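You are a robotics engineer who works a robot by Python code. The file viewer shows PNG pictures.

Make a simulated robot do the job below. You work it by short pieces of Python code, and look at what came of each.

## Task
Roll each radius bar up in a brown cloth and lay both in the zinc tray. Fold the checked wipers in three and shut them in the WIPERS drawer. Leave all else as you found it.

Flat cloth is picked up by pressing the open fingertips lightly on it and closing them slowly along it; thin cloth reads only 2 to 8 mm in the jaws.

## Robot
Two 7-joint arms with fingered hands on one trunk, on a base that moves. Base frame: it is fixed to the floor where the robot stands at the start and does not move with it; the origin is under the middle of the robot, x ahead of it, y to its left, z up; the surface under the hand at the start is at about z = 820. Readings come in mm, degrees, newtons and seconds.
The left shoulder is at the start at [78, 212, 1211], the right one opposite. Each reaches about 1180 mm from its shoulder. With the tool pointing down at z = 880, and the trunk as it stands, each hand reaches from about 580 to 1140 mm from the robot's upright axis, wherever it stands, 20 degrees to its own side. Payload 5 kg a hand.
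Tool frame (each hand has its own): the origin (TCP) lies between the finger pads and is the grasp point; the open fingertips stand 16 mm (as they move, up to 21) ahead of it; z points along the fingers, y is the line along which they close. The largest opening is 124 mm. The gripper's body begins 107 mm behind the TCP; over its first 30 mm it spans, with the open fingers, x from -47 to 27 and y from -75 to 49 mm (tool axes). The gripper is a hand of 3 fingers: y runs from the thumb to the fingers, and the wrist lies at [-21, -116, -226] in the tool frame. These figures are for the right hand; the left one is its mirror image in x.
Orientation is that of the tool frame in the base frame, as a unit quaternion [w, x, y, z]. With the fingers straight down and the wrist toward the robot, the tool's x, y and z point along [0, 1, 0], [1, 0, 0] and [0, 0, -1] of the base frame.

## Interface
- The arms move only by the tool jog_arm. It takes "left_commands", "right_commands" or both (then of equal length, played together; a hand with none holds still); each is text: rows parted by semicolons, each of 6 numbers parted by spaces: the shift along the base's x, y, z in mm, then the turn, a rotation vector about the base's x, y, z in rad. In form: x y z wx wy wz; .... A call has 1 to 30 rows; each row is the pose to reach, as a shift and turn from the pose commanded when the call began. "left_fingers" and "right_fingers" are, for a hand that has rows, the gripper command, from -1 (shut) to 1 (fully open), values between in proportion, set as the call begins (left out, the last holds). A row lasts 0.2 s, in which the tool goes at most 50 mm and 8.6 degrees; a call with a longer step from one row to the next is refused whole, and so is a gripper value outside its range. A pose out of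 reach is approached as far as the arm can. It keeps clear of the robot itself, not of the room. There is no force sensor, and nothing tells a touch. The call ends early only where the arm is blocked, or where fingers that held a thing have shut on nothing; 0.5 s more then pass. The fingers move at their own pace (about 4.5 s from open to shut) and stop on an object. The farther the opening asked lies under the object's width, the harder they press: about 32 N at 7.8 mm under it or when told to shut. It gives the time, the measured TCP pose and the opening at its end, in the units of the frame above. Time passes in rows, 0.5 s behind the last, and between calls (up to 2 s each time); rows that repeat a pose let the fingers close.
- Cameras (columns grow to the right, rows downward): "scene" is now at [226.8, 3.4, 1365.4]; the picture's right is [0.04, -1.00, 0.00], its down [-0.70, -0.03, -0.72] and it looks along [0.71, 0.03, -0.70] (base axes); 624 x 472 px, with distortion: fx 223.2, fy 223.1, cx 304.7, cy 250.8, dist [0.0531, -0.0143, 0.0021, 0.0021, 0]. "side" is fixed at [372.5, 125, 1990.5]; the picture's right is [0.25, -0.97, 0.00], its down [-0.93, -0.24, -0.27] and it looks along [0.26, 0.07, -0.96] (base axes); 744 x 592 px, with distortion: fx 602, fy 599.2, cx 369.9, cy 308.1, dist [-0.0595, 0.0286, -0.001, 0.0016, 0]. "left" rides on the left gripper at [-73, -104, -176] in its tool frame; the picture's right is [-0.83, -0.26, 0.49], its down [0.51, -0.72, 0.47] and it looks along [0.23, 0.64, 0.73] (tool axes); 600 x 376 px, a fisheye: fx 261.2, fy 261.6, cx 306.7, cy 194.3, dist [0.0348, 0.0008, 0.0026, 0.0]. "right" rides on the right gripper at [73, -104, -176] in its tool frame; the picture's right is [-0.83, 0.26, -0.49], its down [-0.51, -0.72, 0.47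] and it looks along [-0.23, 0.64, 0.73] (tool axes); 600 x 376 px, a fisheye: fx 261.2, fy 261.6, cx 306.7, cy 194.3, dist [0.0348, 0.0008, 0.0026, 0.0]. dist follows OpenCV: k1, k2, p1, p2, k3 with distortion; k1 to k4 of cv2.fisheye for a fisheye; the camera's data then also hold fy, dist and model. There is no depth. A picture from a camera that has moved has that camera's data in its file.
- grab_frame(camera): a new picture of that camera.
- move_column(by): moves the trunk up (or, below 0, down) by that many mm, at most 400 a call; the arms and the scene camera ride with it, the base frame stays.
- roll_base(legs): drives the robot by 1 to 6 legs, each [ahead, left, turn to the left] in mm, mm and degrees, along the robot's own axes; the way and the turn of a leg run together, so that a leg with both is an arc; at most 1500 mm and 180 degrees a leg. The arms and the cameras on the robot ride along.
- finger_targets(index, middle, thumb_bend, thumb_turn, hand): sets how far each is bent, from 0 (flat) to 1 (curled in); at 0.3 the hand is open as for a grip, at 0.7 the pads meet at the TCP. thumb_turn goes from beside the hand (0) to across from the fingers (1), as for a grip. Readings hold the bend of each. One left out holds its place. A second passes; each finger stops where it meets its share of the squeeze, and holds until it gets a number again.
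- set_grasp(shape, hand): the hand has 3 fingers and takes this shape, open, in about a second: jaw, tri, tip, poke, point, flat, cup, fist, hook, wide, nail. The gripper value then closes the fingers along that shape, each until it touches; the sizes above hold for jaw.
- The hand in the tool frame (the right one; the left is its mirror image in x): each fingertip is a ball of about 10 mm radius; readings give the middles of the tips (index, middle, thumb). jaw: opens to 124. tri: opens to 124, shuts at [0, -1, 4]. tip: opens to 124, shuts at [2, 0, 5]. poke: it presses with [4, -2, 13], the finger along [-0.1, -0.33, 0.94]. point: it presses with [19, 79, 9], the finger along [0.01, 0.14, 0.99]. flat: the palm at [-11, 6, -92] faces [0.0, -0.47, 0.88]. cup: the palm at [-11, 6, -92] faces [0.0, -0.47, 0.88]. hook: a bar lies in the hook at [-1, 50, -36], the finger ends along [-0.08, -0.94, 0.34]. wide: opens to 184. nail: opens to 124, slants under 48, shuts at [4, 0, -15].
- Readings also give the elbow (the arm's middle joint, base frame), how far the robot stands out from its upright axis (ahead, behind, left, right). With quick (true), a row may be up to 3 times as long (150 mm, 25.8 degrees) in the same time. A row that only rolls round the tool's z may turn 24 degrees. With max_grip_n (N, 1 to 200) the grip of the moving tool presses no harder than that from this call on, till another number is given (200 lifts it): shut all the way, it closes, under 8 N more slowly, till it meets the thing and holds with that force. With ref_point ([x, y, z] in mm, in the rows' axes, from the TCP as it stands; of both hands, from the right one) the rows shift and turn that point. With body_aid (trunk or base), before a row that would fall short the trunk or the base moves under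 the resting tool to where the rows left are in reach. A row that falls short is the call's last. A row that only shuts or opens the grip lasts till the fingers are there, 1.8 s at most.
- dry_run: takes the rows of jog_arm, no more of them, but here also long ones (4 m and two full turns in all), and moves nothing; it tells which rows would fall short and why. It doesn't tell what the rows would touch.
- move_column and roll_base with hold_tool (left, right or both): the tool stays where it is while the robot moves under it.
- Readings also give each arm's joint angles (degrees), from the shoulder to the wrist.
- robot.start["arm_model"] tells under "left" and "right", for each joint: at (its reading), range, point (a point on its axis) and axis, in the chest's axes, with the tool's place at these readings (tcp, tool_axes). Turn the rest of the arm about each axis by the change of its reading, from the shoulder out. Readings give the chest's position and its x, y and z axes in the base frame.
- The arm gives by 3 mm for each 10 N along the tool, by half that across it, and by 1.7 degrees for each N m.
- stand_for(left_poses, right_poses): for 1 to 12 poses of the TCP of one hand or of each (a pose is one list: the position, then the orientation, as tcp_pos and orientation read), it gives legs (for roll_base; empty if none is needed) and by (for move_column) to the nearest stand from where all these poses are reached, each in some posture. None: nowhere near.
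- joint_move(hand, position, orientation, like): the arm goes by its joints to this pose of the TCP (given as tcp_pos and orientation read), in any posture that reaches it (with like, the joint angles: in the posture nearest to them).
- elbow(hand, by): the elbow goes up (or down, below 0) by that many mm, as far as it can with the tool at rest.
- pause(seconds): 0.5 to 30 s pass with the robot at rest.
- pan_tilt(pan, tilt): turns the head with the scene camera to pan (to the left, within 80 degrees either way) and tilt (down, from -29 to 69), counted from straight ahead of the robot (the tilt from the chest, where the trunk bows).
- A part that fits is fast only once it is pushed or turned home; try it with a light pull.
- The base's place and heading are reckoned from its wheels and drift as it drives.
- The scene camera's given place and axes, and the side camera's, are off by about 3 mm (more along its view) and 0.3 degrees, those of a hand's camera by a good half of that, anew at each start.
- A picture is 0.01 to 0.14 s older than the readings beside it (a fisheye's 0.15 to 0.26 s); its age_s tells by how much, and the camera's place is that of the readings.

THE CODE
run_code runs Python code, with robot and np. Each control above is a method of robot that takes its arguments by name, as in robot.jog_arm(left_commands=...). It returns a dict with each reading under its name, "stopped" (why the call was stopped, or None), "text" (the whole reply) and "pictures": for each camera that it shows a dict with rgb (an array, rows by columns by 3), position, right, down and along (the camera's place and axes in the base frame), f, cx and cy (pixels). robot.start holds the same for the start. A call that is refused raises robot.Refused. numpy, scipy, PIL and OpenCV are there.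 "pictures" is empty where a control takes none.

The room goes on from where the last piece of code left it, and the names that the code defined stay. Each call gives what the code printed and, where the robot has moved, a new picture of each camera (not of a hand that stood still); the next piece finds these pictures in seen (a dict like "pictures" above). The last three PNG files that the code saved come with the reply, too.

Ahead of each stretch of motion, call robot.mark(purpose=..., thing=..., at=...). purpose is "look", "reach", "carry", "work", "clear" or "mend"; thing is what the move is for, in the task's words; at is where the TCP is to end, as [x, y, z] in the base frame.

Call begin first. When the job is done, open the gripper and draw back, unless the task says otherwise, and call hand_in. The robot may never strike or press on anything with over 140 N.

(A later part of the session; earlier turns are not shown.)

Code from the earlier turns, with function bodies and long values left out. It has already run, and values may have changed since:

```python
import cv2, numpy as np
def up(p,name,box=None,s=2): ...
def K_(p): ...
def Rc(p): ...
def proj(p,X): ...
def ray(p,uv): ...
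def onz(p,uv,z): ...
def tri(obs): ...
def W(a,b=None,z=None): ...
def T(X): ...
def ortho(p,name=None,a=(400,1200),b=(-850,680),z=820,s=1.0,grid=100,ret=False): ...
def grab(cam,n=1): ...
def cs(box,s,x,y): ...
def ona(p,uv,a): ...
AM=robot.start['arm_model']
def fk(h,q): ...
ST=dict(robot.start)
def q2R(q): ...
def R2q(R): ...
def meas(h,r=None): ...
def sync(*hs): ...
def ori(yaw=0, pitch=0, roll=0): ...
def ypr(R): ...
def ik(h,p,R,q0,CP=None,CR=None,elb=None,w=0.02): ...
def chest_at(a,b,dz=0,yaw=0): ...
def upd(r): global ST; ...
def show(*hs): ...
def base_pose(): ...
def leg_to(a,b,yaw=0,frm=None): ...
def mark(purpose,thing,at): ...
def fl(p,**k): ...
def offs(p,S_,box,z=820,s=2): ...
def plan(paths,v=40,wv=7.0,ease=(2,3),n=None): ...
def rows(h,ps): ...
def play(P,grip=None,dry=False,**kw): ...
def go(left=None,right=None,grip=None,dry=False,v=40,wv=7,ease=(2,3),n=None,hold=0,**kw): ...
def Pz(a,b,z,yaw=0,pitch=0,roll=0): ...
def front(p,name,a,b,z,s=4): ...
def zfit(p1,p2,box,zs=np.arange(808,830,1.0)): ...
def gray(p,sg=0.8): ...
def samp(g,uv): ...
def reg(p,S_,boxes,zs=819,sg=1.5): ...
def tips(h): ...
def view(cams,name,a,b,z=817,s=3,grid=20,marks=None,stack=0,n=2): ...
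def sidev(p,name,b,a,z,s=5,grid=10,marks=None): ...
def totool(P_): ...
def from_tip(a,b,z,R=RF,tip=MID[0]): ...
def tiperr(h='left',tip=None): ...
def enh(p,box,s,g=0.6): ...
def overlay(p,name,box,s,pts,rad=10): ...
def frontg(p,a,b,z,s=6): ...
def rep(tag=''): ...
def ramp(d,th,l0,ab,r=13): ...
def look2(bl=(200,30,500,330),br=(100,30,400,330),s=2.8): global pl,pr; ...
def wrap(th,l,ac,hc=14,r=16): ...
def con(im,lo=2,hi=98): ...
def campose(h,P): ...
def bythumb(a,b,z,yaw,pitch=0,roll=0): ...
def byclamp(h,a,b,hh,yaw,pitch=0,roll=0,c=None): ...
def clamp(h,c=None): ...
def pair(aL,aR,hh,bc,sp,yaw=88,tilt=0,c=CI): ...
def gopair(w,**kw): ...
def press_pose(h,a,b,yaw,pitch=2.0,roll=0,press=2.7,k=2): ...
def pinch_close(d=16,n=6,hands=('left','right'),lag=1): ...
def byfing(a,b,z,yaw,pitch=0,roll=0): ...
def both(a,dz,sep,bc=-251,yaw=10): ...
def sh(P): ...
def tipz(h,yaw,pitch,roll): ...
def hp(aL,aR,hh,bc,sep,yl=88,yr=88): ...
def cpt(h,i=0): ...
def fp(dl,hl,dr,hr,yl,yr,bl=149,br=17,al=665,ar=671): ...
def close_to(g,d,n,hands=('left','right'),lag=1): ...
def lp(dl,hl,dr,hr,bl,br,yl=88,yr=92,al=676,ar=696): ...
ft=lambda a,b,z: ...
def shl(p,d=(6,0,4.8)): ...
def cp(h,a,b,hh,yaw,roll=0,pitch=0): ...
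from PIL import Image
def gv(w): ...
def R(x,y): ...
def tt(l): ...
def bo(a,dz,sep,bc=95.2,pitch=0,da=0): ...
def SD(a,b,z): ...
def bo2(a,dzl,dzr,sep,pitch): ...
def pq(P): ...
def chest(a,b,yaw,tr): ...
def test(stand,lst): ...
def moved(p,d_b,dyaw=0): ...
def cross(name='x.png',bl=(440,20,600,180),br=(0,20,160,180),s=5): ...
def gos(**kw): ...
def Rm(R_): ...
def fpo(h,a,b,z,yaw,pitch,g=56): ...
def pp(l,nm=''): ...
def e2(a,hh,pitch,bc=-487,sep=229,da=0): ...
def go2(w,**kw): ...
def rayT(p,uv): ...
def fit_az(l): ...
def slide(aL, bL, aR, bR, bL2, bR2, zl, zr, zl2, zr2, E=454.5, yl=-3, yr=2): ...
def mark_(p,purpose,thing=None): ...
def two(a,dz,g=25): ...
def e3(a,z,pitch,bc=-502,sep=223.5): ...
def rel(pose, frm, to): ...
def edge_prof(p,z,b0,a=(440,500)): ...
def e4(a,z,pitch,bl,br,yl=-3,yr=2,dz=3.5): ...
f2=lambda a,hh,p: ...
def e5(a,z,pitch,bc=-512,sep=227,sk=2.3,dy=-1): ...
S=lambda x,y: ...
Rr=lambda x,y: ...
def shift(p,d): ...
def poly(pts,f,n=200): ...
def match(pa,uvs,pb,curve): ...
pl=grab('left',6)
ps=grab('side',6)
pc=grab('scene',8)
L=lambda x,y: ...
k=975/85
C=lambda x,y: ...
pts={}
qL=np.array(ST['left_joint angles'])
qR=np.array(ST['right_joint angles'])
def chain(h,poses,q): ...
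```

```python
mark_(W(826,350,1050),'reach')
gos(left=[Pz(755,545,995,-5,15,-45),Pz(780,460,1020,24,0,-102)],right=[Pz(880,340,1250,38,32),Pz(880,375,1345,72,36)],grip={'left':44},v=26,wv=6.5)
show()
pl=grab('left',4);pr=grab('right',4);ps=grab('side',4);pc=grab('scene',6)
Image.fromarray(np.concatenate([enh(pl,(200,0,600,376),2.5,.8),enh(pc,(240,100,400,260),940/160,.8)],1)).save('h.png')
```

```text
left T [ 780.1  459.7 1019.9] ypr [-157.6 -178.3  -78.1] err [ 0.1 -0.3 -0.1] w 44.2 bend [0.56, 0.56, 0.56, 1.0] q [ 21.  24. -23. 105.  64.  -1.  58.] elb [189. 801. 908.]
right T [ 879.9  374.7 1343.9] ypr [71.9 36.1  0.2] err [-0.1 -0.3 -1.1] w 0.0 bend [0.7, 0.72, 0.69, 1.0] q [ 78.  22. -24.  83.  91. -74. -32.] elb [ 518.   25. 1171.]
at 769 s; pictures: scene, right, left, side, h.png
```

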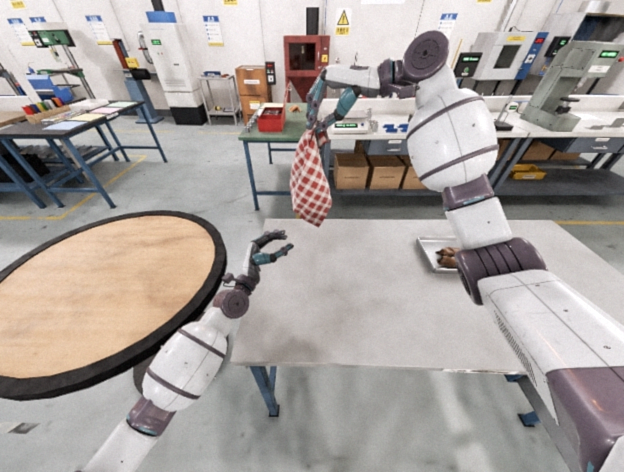

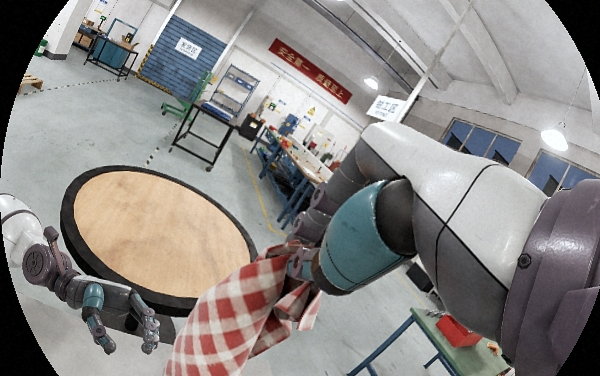

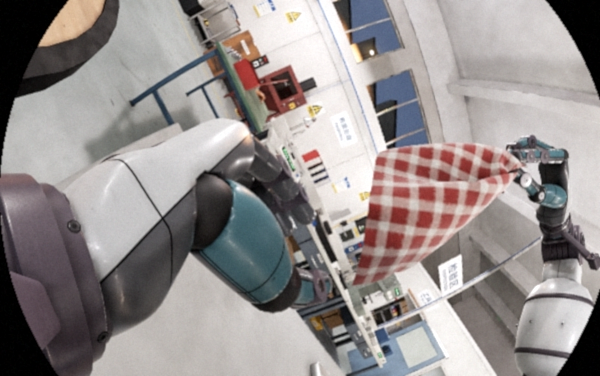

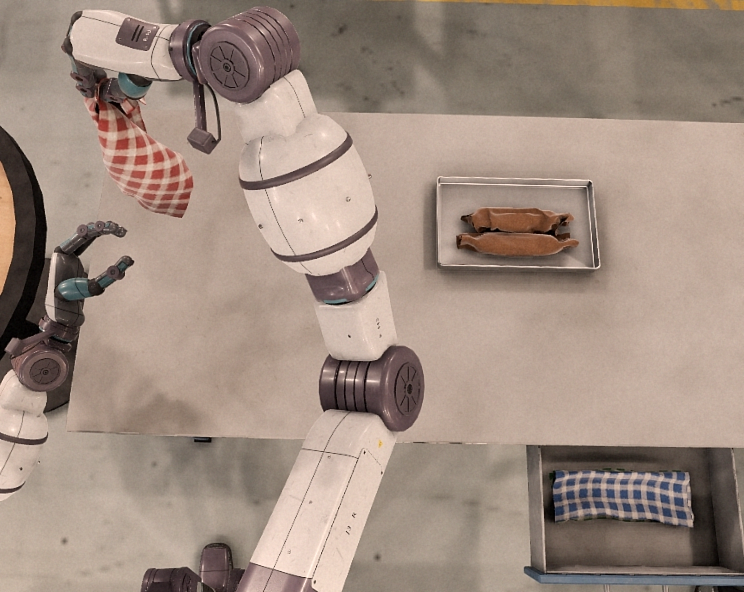

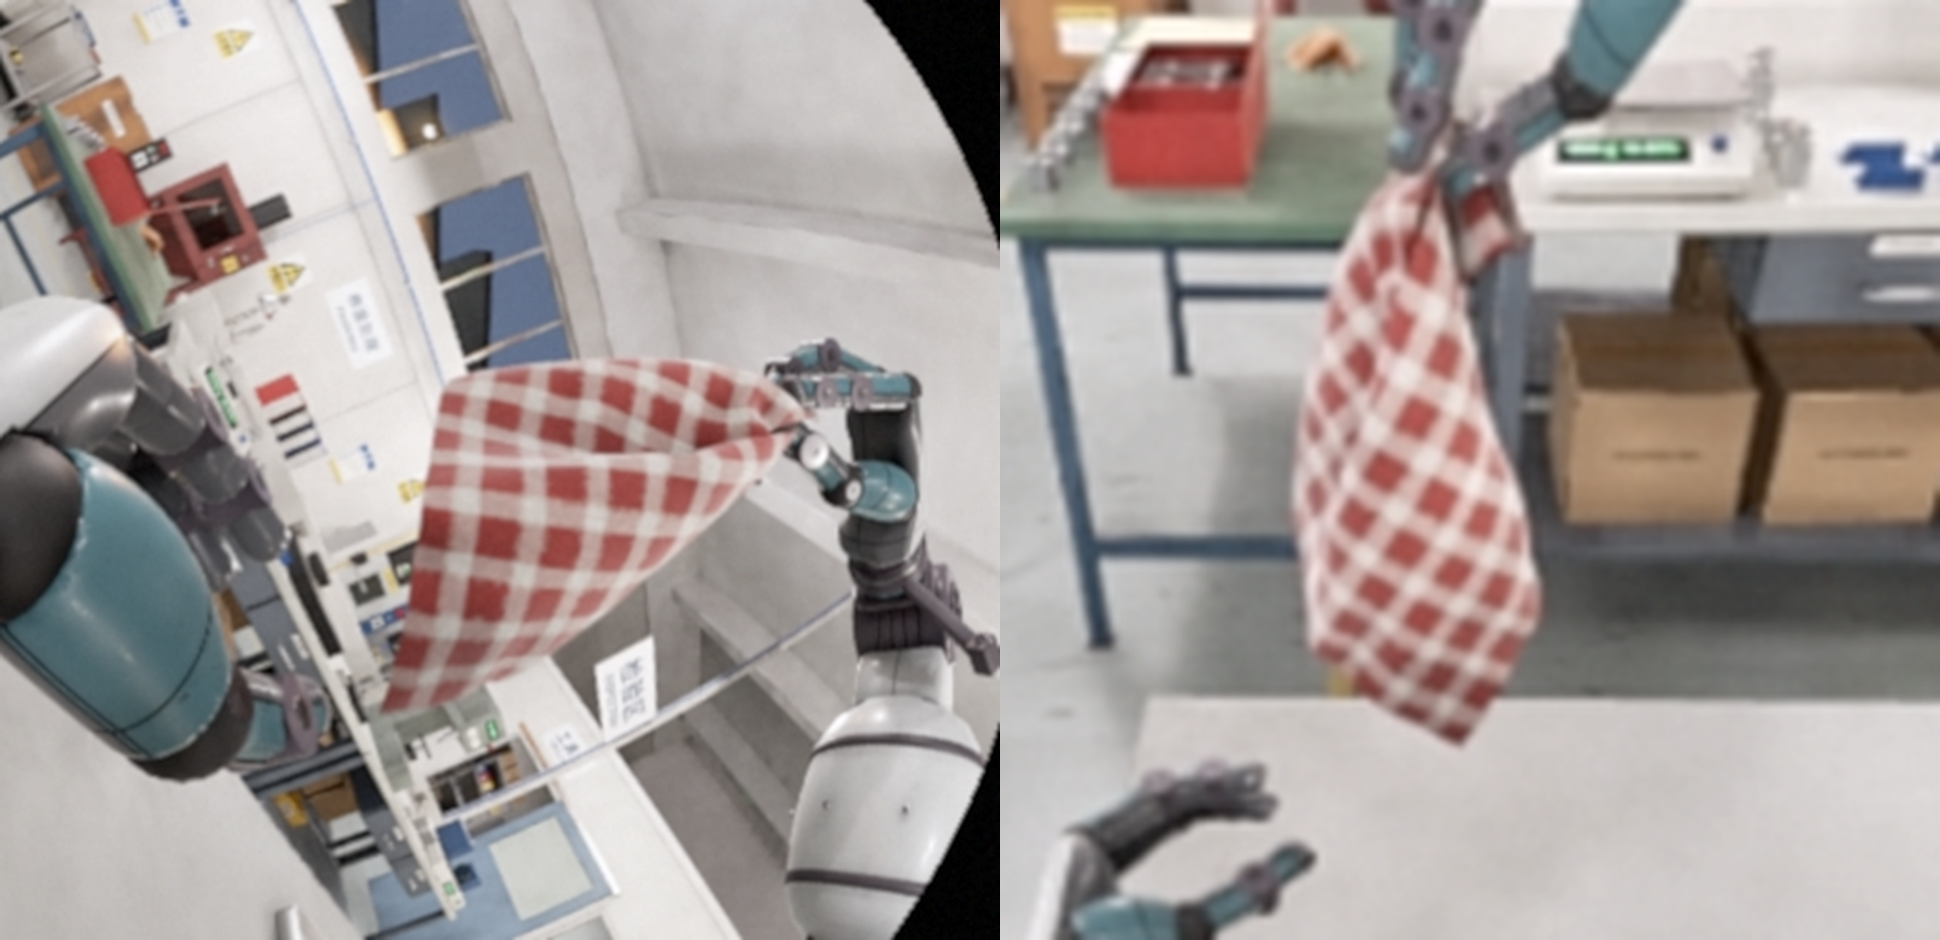

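```python
pl=grab('left',6);ps=grab('side',6);pc=grab('scene',8)
Image.fromarray(np.concatenate([enh(pl,(340,190,440,300),7,.8),enh(pc,(285,170,340,232),770/62,.8),enh(ps,(125,145,202,222),10,.8)],1)).save('h.png')
print(int(55*770/62))
```

```text
683
at 769 s; pictures: none, as the robot has not moved
```

```python
Image.open('h.png').save('h3.png')
```

```text
at 769 s; pictures: none, as the robot has not moved
```

```python
Image.fromarray(np.concatenate([enh(pl,(340,190,440,300),6.3,.8),enh(pc,(285,169,340,232),11,.8),enh(ps,(125,145,202,222),9,.8)],1)).save('h.png')
```

```text
at 769 s; pictures: h.png
```

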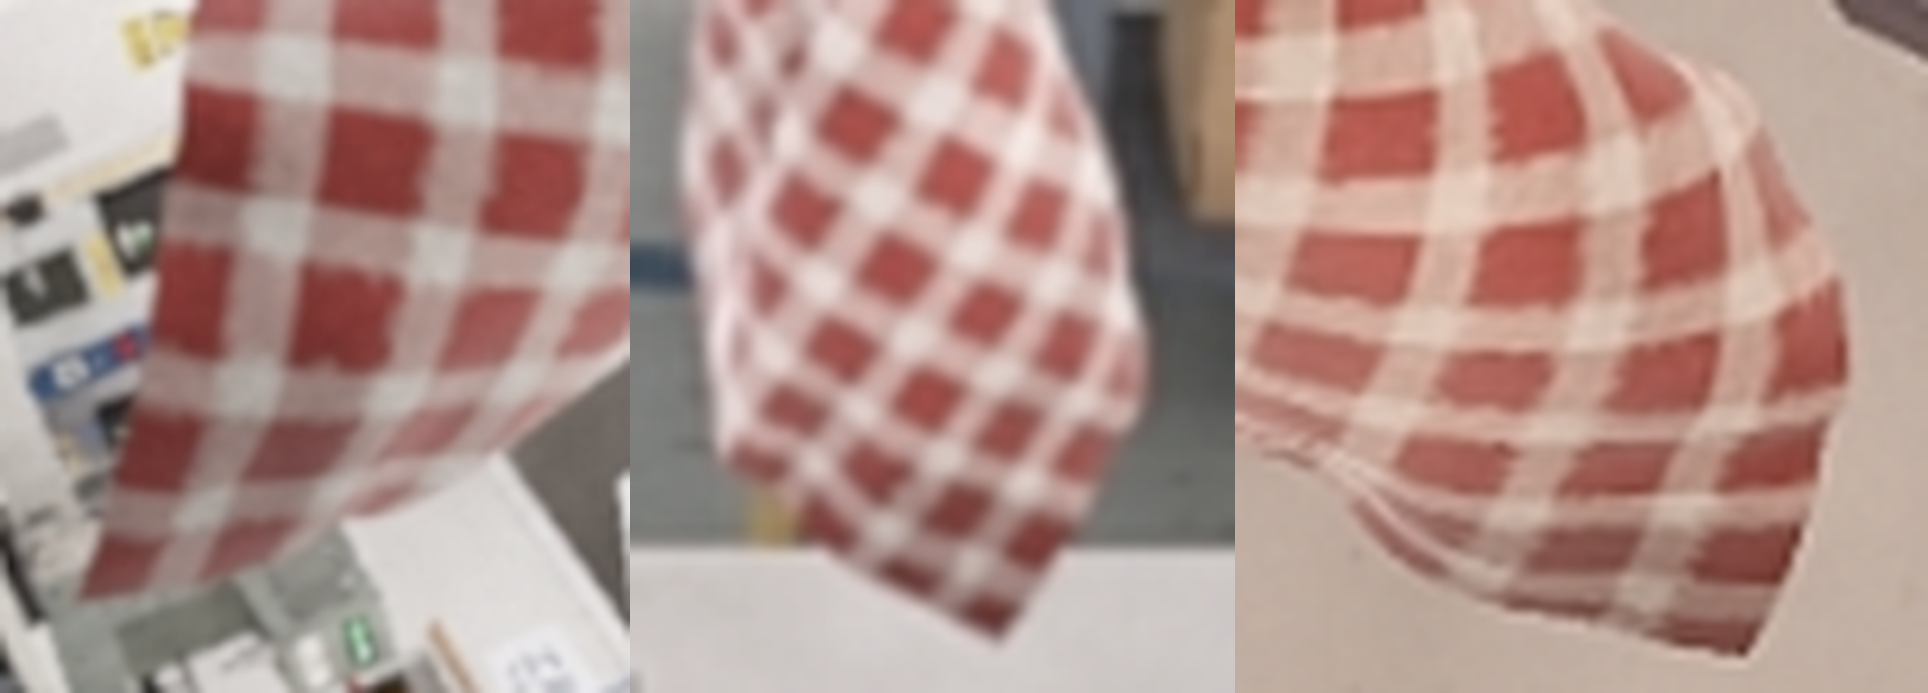

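```python
L=lambda x,y:(340+x/6.3-.42,190+y/6.3-.42); C=lambda x,y:(285+(x-630)/11-.45,169+y/11-.45); S=lambda x,y:(125+(x-1235)/9-.44,145+y/9-.44)
ps2=shift(ps,(22,-26,-2)); pts={}
for nm,l,c,s in [('C1',L(75,600),C(1003,643),S(1752,657)),('w00',L(203,508),C(975,563),S(1655,592)),('w10',L(245,385),C(890,530),S(1500,580)),('w01',L(345,498),C(1022,480),S(1680,505)),('w11',L(397,398),C(942,457),S(1520,512)),('w20',L(272,238),C(815,470),S(1385,515)),('w21',L(440,263),C(858,410),S(1370,440))]:
    X,e=tri([(pl,l),(pc,c)]); X2,e2_=tri([(pl,l),(ps2,s)]); pts[nm]=T(X2); print(nm,T(X).round(1),np.array(e).round(1).tolist(),T(X2).round(1),np.array(e2_).round(1).tolist())
P_=np.array([pts[k] for k in ('C1','w00','w10','w01','w11')]); n_=np.linalg.svd(P_-P_.mean(0))[2][2]; print(n_)
```

```text
C1 [ 828.8  347.  1039.9] [[1.0, -2.5], [0.5, 0.9]] [ 828.2  345.5 1038.1] [[0.1, -0.9], [0.3, 0.5]]
w00 [ 829.9  356.4 1069.5] [[1.0, -2.8], [0.6, 0.9]] [ 828.4  355.2 1067.5] [[0.1, -0.7], [0.3, 0.4]]
w10 [ 828.4  382.5 1083.8] [[0.7, -2.3], [0.5, 0.7]] [ 825.7  380.9 1081.3] [[-0.1, 1.0], [-0.6, -0.6]]
w01 [ 830.8  342.8 1097.3] [[1.2, -3.7], [0.8, 1.3]] [ 831.3  340.5 1095.7] [[0.3, -2.2], [1.1, 1.3]]
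w11 [ 825.4  367.2 1110.4] [[0.9, -3.0], [0.7, 0.9]] [ 824.6  365.7 1108.7] [[0.2, -1.1], [0.6, 0.6]]
w20 [ 838.1  404.1 1098.4] [[0.8, -2.7], [0.7, 0.8]] [ 833.9  400.7 1094.3] [[-0.5, 3.0], [-1.7, -1.4]]
w21 [ 828.   391.3 1125. ] [[0.9, -3.1], [0.8, 0.9]] [ 830.4  387.4 1124.6] [[0.2, -1.6], [0.9, 0.8]]
[-1.  -0.1  0. ]
at 769 s; pictures: none, as the robot has not moved
```

```python
G=Pz(828,367,1066,8,0,-115)
mark_(G[0],'reach')
go(left=[Pz(817,428,1037,10,0,-114),G],dry=True,v=18)
gos(left=[Pz(817,428,1037,10,0,-114),G],v=18,wv=6,ease=(2,3))
show('left')
pl=grab('left',3);ps=grab('side',3);pc=grab('scene',5)
Image.fromarray(np.concatenate([enh(pl,(230,160,430,340),3.85,.8),enh(pc,(275,180,338,243),11,.8),enh(ps,(130,160,187,237),9,.8)],1)).save('h.png')
```

```text
DRY 10 every row is in reach
left fingertips at the last pose, as now bent (base frame): [[754.0, 554.0, 1077.0], [758.0, 544.0, 1055.0], [695.0, 528.0, 1068.0]]
left T [ 828.   366.2 1066.5] ypr [-172.6 -179.5  -65. ] err [ 0.  -0.8  0.5] w 44.2 bend [0.56, 0.56, 0.56, 1.0] q [ 50.  33. -59.  90.  57.  25.  95.] elb [ 368.  847. 1012.]
at 772 s; pictures: scene, left, side, h.png
```

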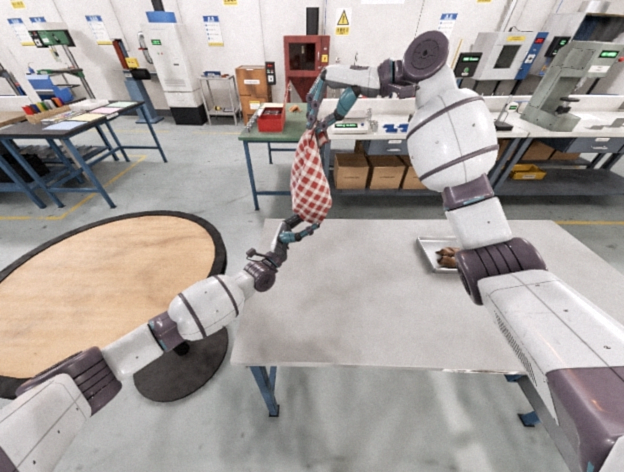

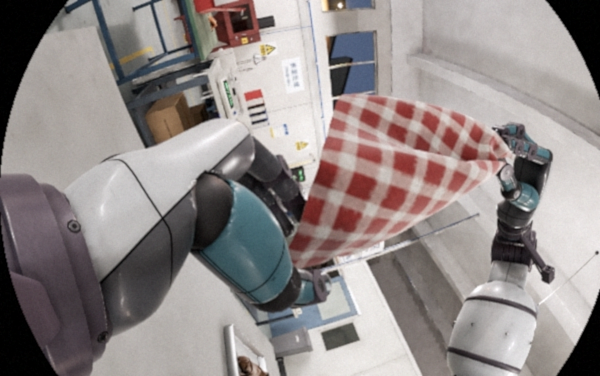

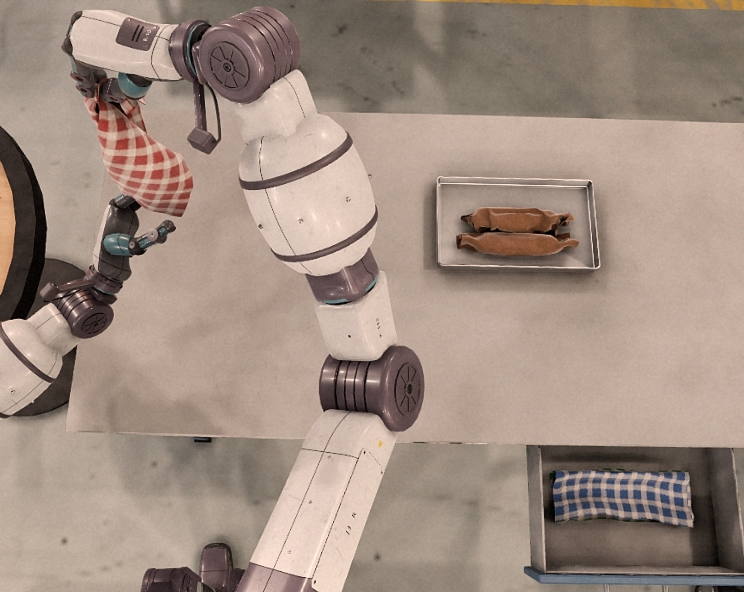

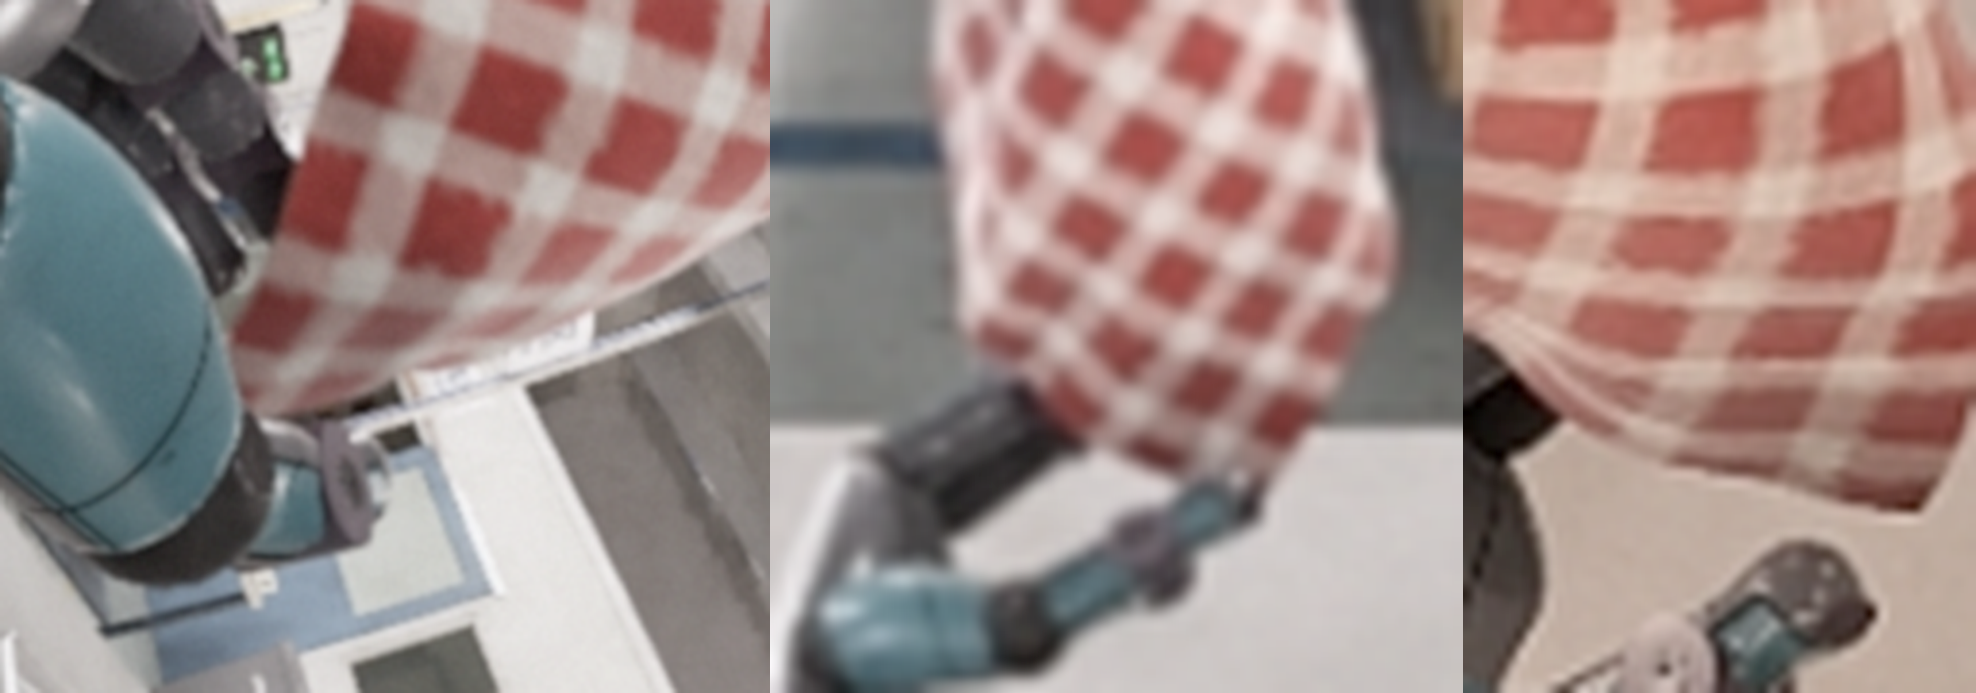

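```python
gos(left=[G],grip={'left':-1},n=7,hold=1,ease=(1,1))
show('left')
mark_(W(800,510,1300),'work')
gos(left=[Pz(822,470,1150,6,5,-72),Pz(800,505,1300,0,25,-20)],right=[Pz(862,280,1285,45,32),Pz(815,285,1190,12,25,15)],v=24,wv=6.5)
show()
pl=grab('left',3);pr=grab('right',3);ps=grab('side',3);pc=grab('scene',5)
Image.fromarray(np.concatenate([enh(pc,(220,90,400,250),4.7,.8),enh(pr,(0,0,400,376),2,.8)],1)).save('h.png')
```

```text
left T [ 827.9  366.6 1066.6] ypr [-172.6 -179.5  -65. ] err [-0.1 -0.4  0.6] w 0.0 bend [0.7, 0.72, 0.7, 1.0] q [ 50.  33. -59.  90.  57.  25.  95.] elb [ 368.  847. 1012.]
left T [ 799.6  504.6 1300.7] ypr [  0.4  24.9 -20.2] err [-0.4 -0.4  0.7] w 0.0 bend [0.69, 0.72, 0.7, 1.0] q [ 82.  46. -49. 123.  36. -81.  74.] elb [ 448.  935. 1227.]
right T [ 814.5  284.6 1190. ] ypr [12.1 24.8 15.1] err [-0.5 -0.4  0. ] w 0.0 bend [0.7, 0.72, 0.69, 1.0] q [ 55.  31. -23. 119.  33. -76.  38.] elb [ 391.  -46. 1042.]
at 782 s; pictures: scene, right, left, side, h.png
```

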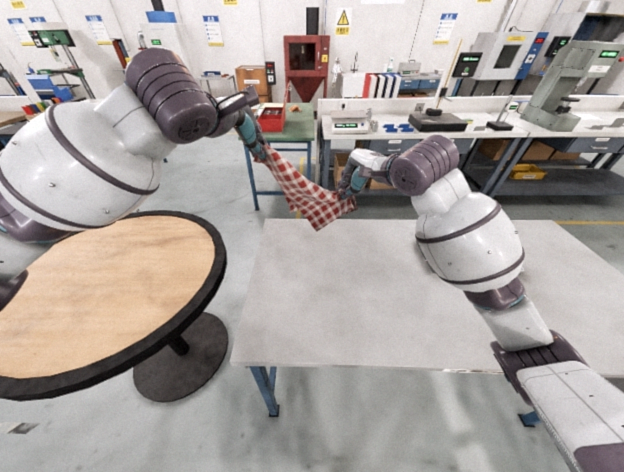

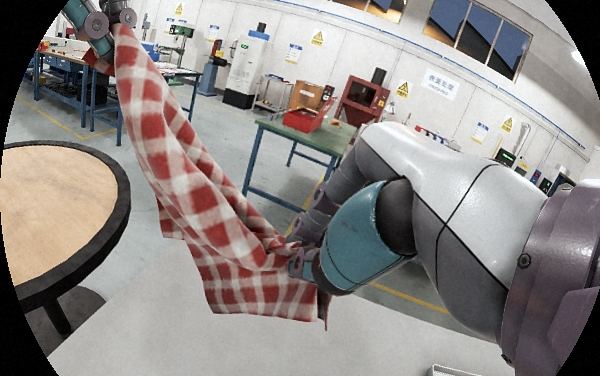

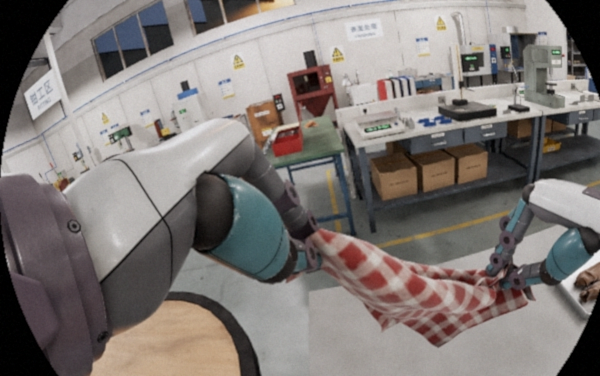

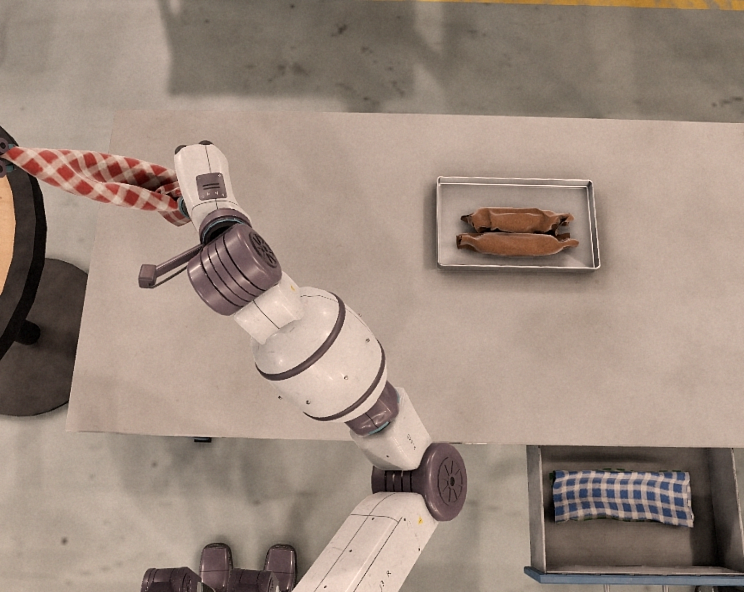

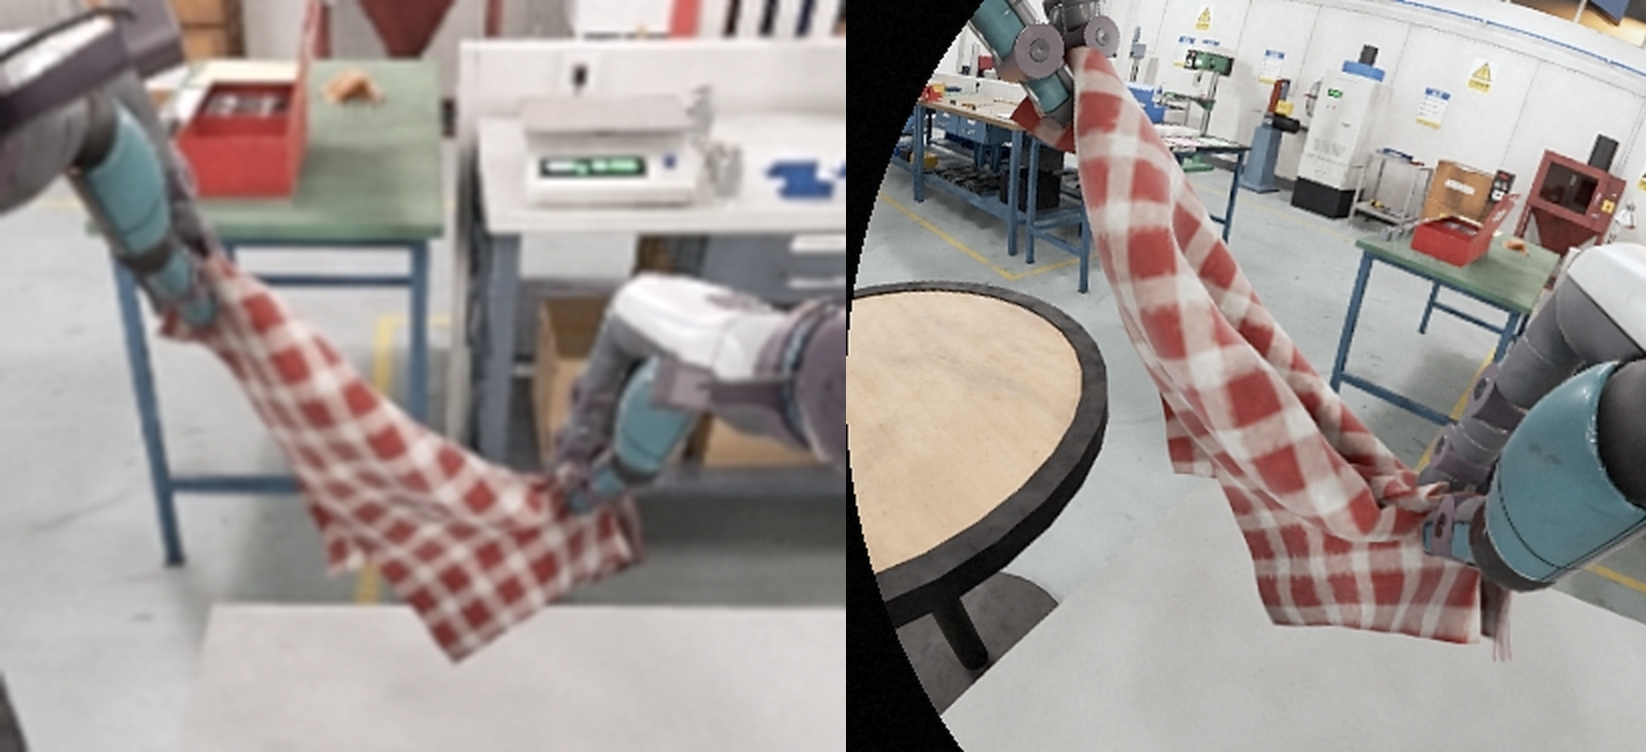

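```python
mark_(W(770,310,1060),'reach')
gos(right=[Pz(812,300,1165,8,22,22)],grip={'right':46},n=5,ease=(1,1))
gos(right=[Pz(790,290,1120,-2,12,48),Pz(765,310,1060,-12,0,72)],v=24,wv=6.5,ease=(1,3))
show()
pl=grab('left',3);pr=grab('right',3);ps=grab('side',3);pc=grab('scene',5)
Image.fromarray(np.concatenate([enh(pc,(220,120,400,280),4.7,.8),enh(pr,(0,0,400,376),2,.8)],1)).save('h.png')
```

```text
left T [ 799.7  504.4 1300.7] ypr [  0.4  24.7 -20.2] err [-0.3 -0.6  0.7] w 0.0 bend [0.69, 0.72, 0.7, 1.0] q [ 82.  46. -49. 123.  36. -81.  74.] elb [ 448.  935. 1227.]
right T [ 764.1  310.6 1060.2] ypr [-12.7  -0.3  72.1] err [-0.9  0.6  0.2] w 45.4 bend [0.55, 0.55, 0.55, 1.0] q [ 26.  18.  -5. 115.  55. -53.  51.] elb [220.  43. 902.]
at 788 s; pictures: scene, right, side, h.png
```

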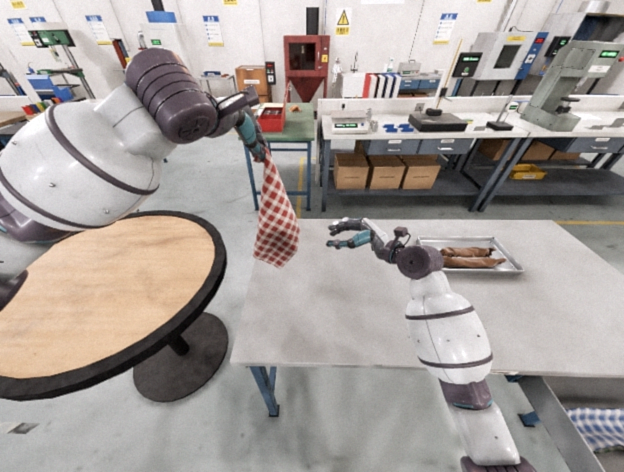

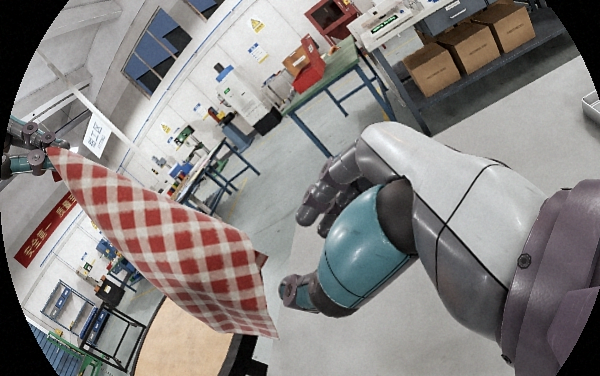

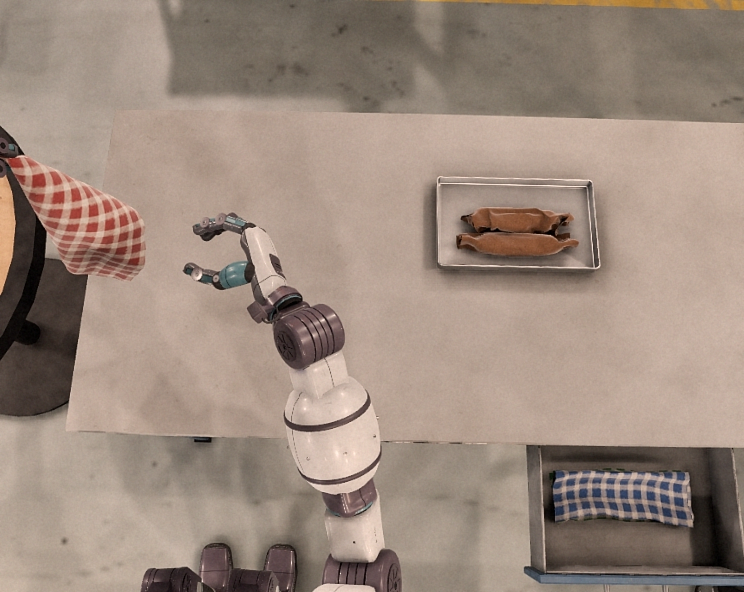

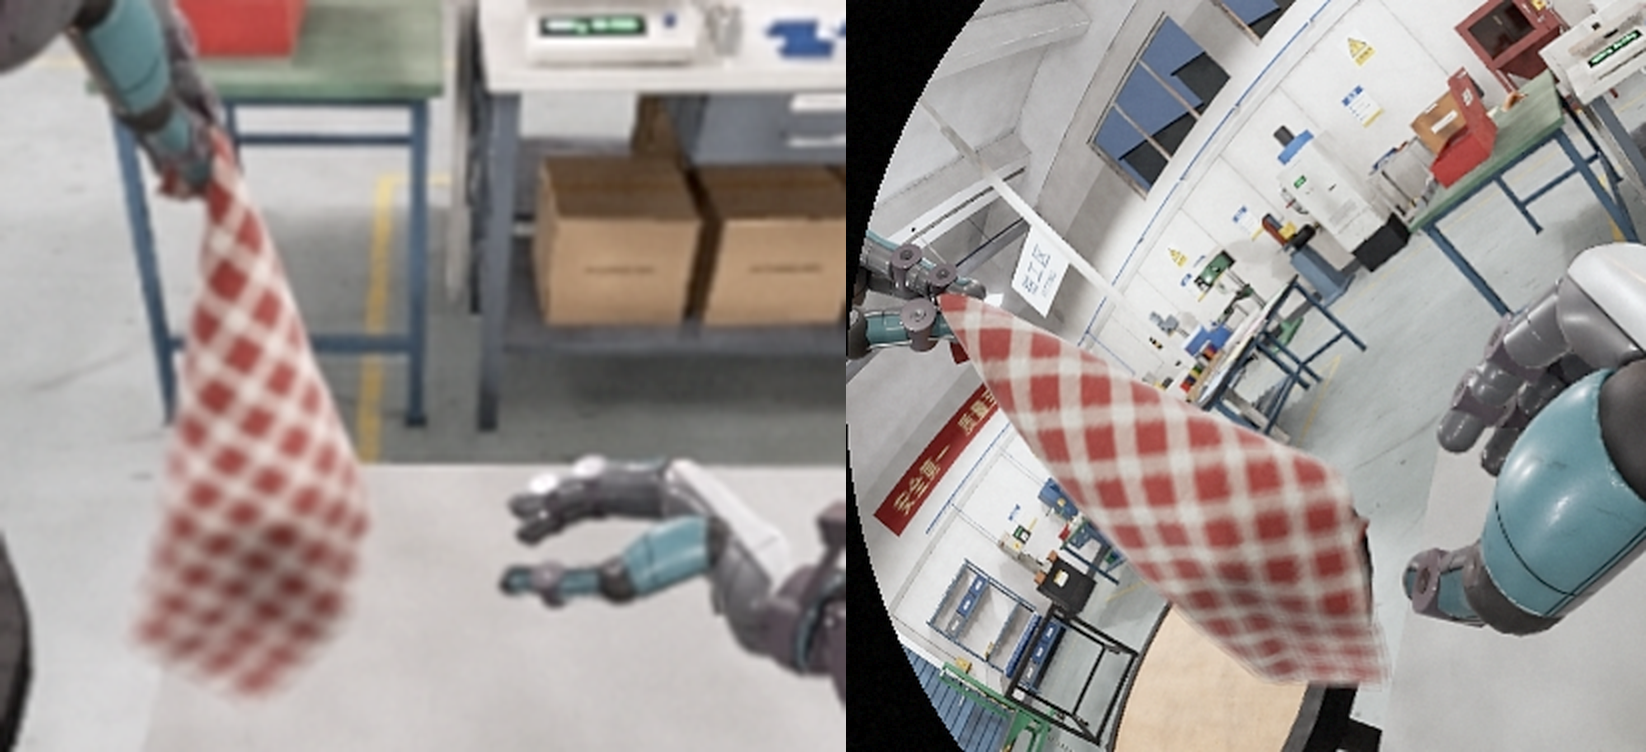

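```python
pl=grab('left',2);pr=grab('right',3);ps=grab('side',3);pc=grab('scene',5)
Image.fromarray(np.concatenate([enh(pc,(240,140,320,280),6,.8),enh(pr,(20,130,300,350),840/220,.8)],1)).save('h.png')
Image.fromarray(np.concatenate([enh(pl,(200,176,400,376),4,.8),enh(ps,(0,140,170,300),5,.8)],1)).save('s.png')
```

```text
at 790 s; pictures: h.png, s.png
```

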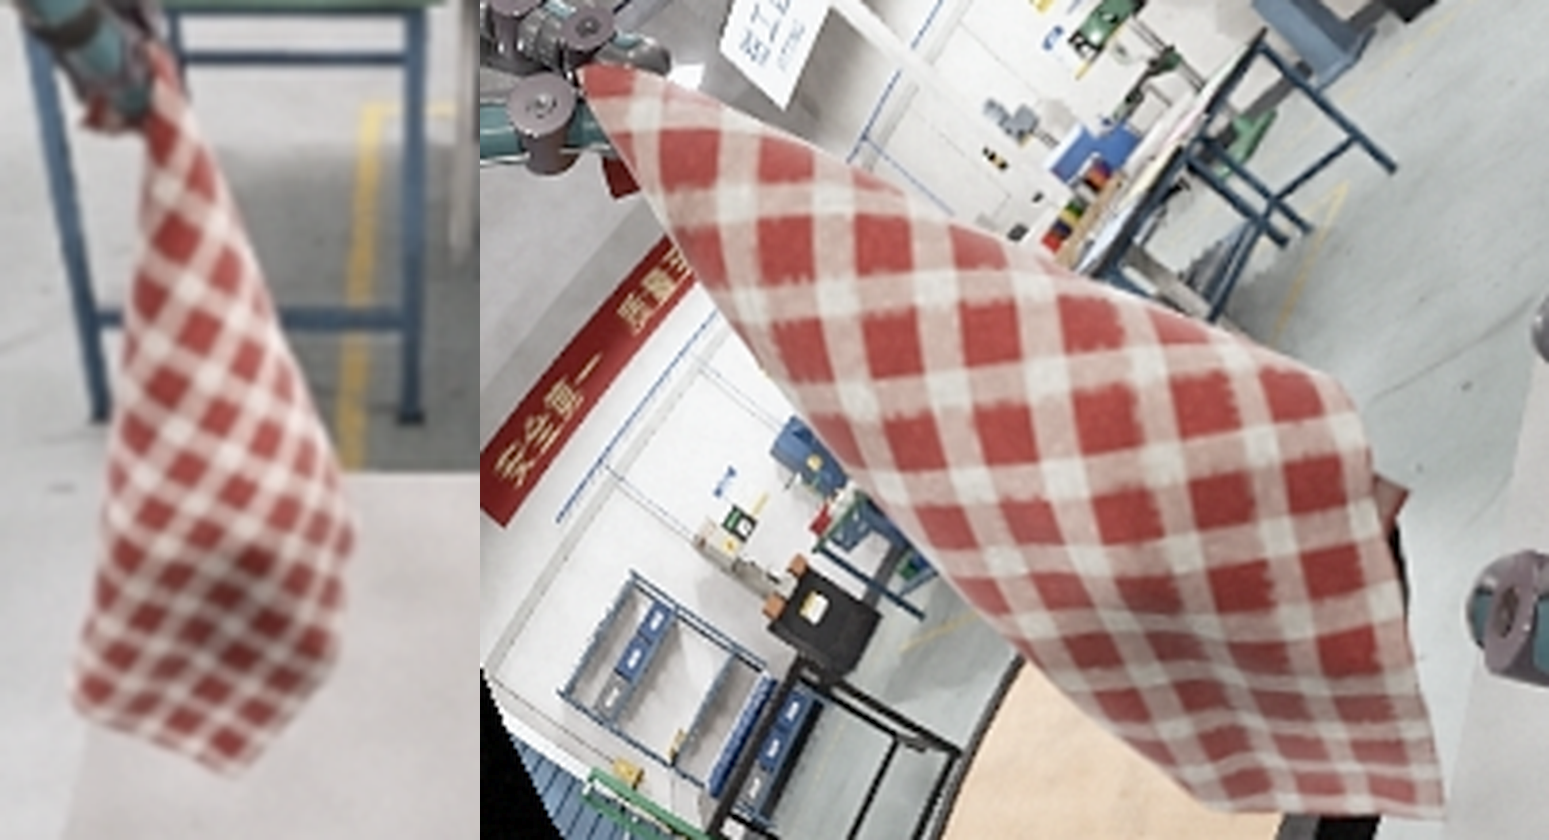

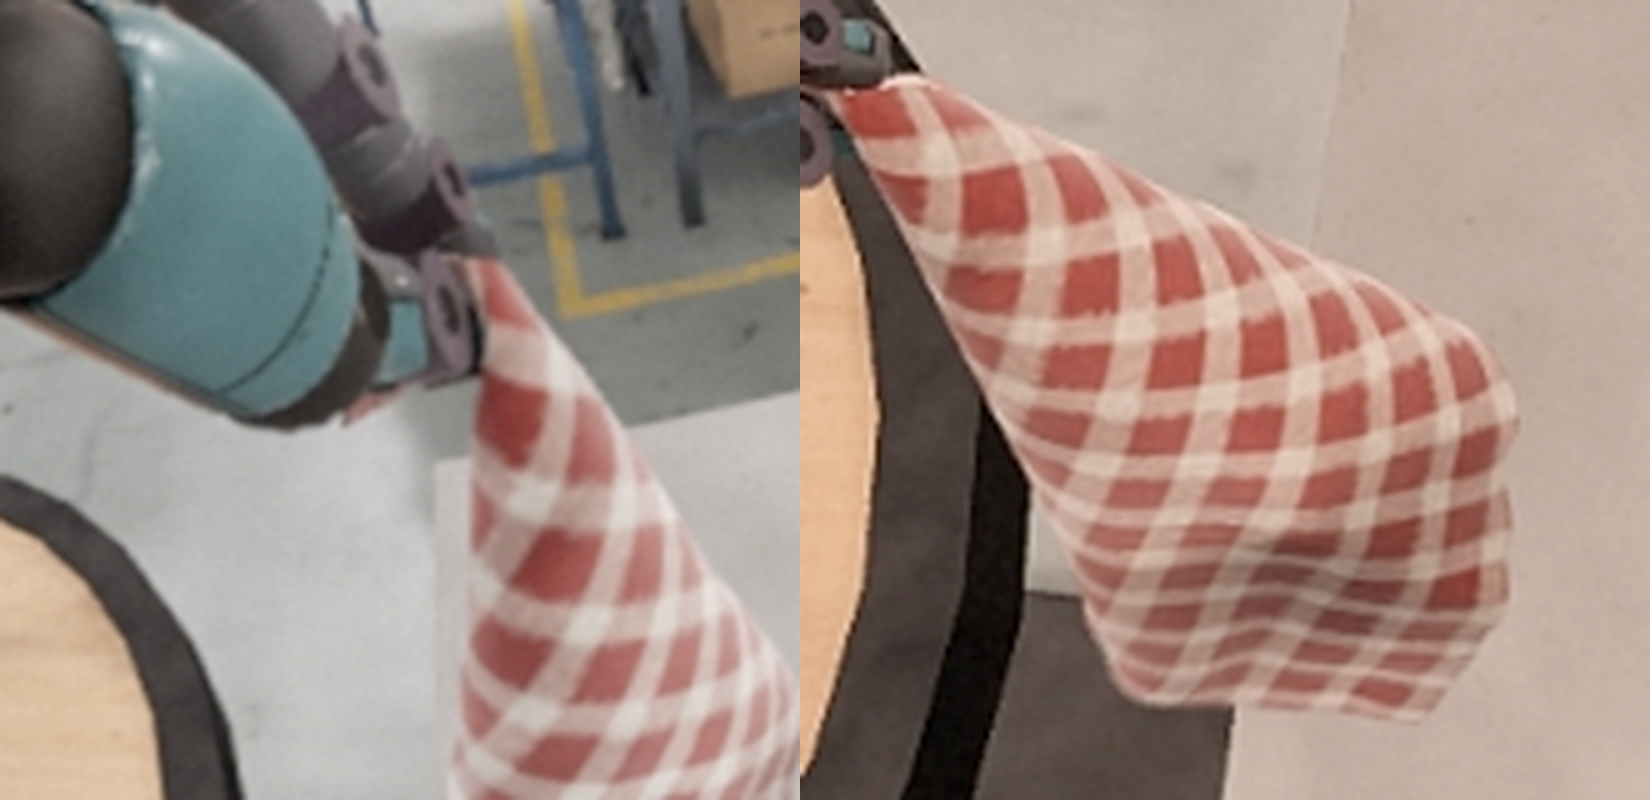

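```python
qL=np.array(ST['left_joint angles']);qR=np.array(ST['right_joint angles'])
chain('left',[(790,480,1300,-40,25,-10),(770,440,1300,-80,25,0),(760,420,1300,-110,25,5),(740,400,1300,-140,20,10)],qL)
chain('left',[(790,480,1300,-40,25,-10),(770,440,1300,-80,25,10),(760,420,1300,-110,15,25),(740,400,1300,-140,0,30)],qL)
Rr=lambda x,y:(20+(x-480)/3.818-.37,130+y/3.818-.37); C=lambda x,y:(240+x/6-.42,140+y/6-.42); S=lambda x,y:((x-800)/5-.4,140+y/5-.4)
ps2=shift(ps,(25,-26,2))
X,e=tri([(pr,Rr(1447,807)),(ps2,S(1425,718))]);print(T(X),e)
for d in (330,360,390,420): print(d,T(pr['position']+ray(pr,Rr(1410,492))[0]*d).round())
```

```text
left (790, 480, 1300, -40, 25, -10) e 0.0 [79, 46, -41, 113, 70, -62, 23] elb [ 438.  940. 1212.] wr [ 668.  645. 1449.]
left (770, 440, 1300, -80, 25, 0) e 0.0 [78, 34, -34, 98, 99, -75, -27] elb [ 488.  863. 1182.] wr [ 756.  641. 1456.]
left (760, 420, 1300, -110, 25, 5) e 0.0 [82, 24, -33, 83, 113, -94, -53] elb [ 531.  790. 1194.] wr [ 836.  605. 1457.]
left (740, 400, 1300, -140, 20, 10) e 0.0 [87, 16, -36, 73, 118, -114, -72] elb [ 563.  719. 1227.] wr [ 877.  526. 1473.]
left (790, 480, 1300, -40, 25, -10) e 0.0 [79, 46, -41, 113, 70, -62, 23] elb [ 438.  940. 1212.] wr [ 668.  645. 1449.]
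left (770, 440, 1300, -80, 25, 10) e 0.0 [78, 36, -35, 103, 95, -71, -32] elb [ 478.  879. 1185.] wr [ 729.  636. 1457.]
left (760, 420, 1300, -110, 15, 25) e 0.0 [82, 31, -36, 96, 103, -85, -62] elb [ 511.  836. 1200.] wr [ 762.  600. 1479.]
left (740, 400, 1300, -140, 0, 30) e 0.0 [86, 26, -40, 94, 106, -97, -81] elb [ 536.  800. 1226.] wr [ 768.  547. 1506.]
[745.  478.  934.1] [array([-0.1,  0.4]), array([ 0.1, -0.3])]
330 [ 814.  417. 1027.]
360 [ 830.  437. 1013.]
390 [847. 458. 999.]
420 [863. 478. 985.]
at 790 s; pictures: none, as the robot has not moved
```

```python
mark_(W(760,410,1315),'work')
gos(left=[Pz(790,480,1305,-40,25,-10),Pz(772,445,1310,-80,22,8),Pz(765,415,1315,-120,10,20)],right=[Pz(758,280,1062,-12,0,72),Pz(750,250,1065,-10,0,72),Pz(745,235,1068,-8,0,72)],v=24,wv=6.5,ease=(3,4))
show()
pl=grab('left',1);pr=grab('right',1);ps=grab('side',1);pc=grab('scene',2)
Image.fromarray(np.concatenate([enh(pc,(240,120,380,290),4.7,.8),enh(pr,(0,100,330,376),799/276,.8)],1)).save('h.png')
```

```text
left T [ 764.7  414.4 1315. ] ypr [-120.    10.1   19.9] err [-0.3 -0.6 -0. ] w 0.0 bend [0.69, 0.72, 0.7, 1.0] q [ 92.  30. -48.  88. 113. -89. -68.] elb [ 532.  831. 1272.]
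right T [ 744.4  235.3 1068.1] ypr [-7.9 -0.  71.9] err [-0.6  0.3  0.1] w 45.4 bend [0.55, 0.55, 0.55, 1.0] q [ 24.  26.   1. 113.  71. -55.  43.] elb [204. -19. 926.]
at 796 s; pictures: scene, right, left, side, h.png
```

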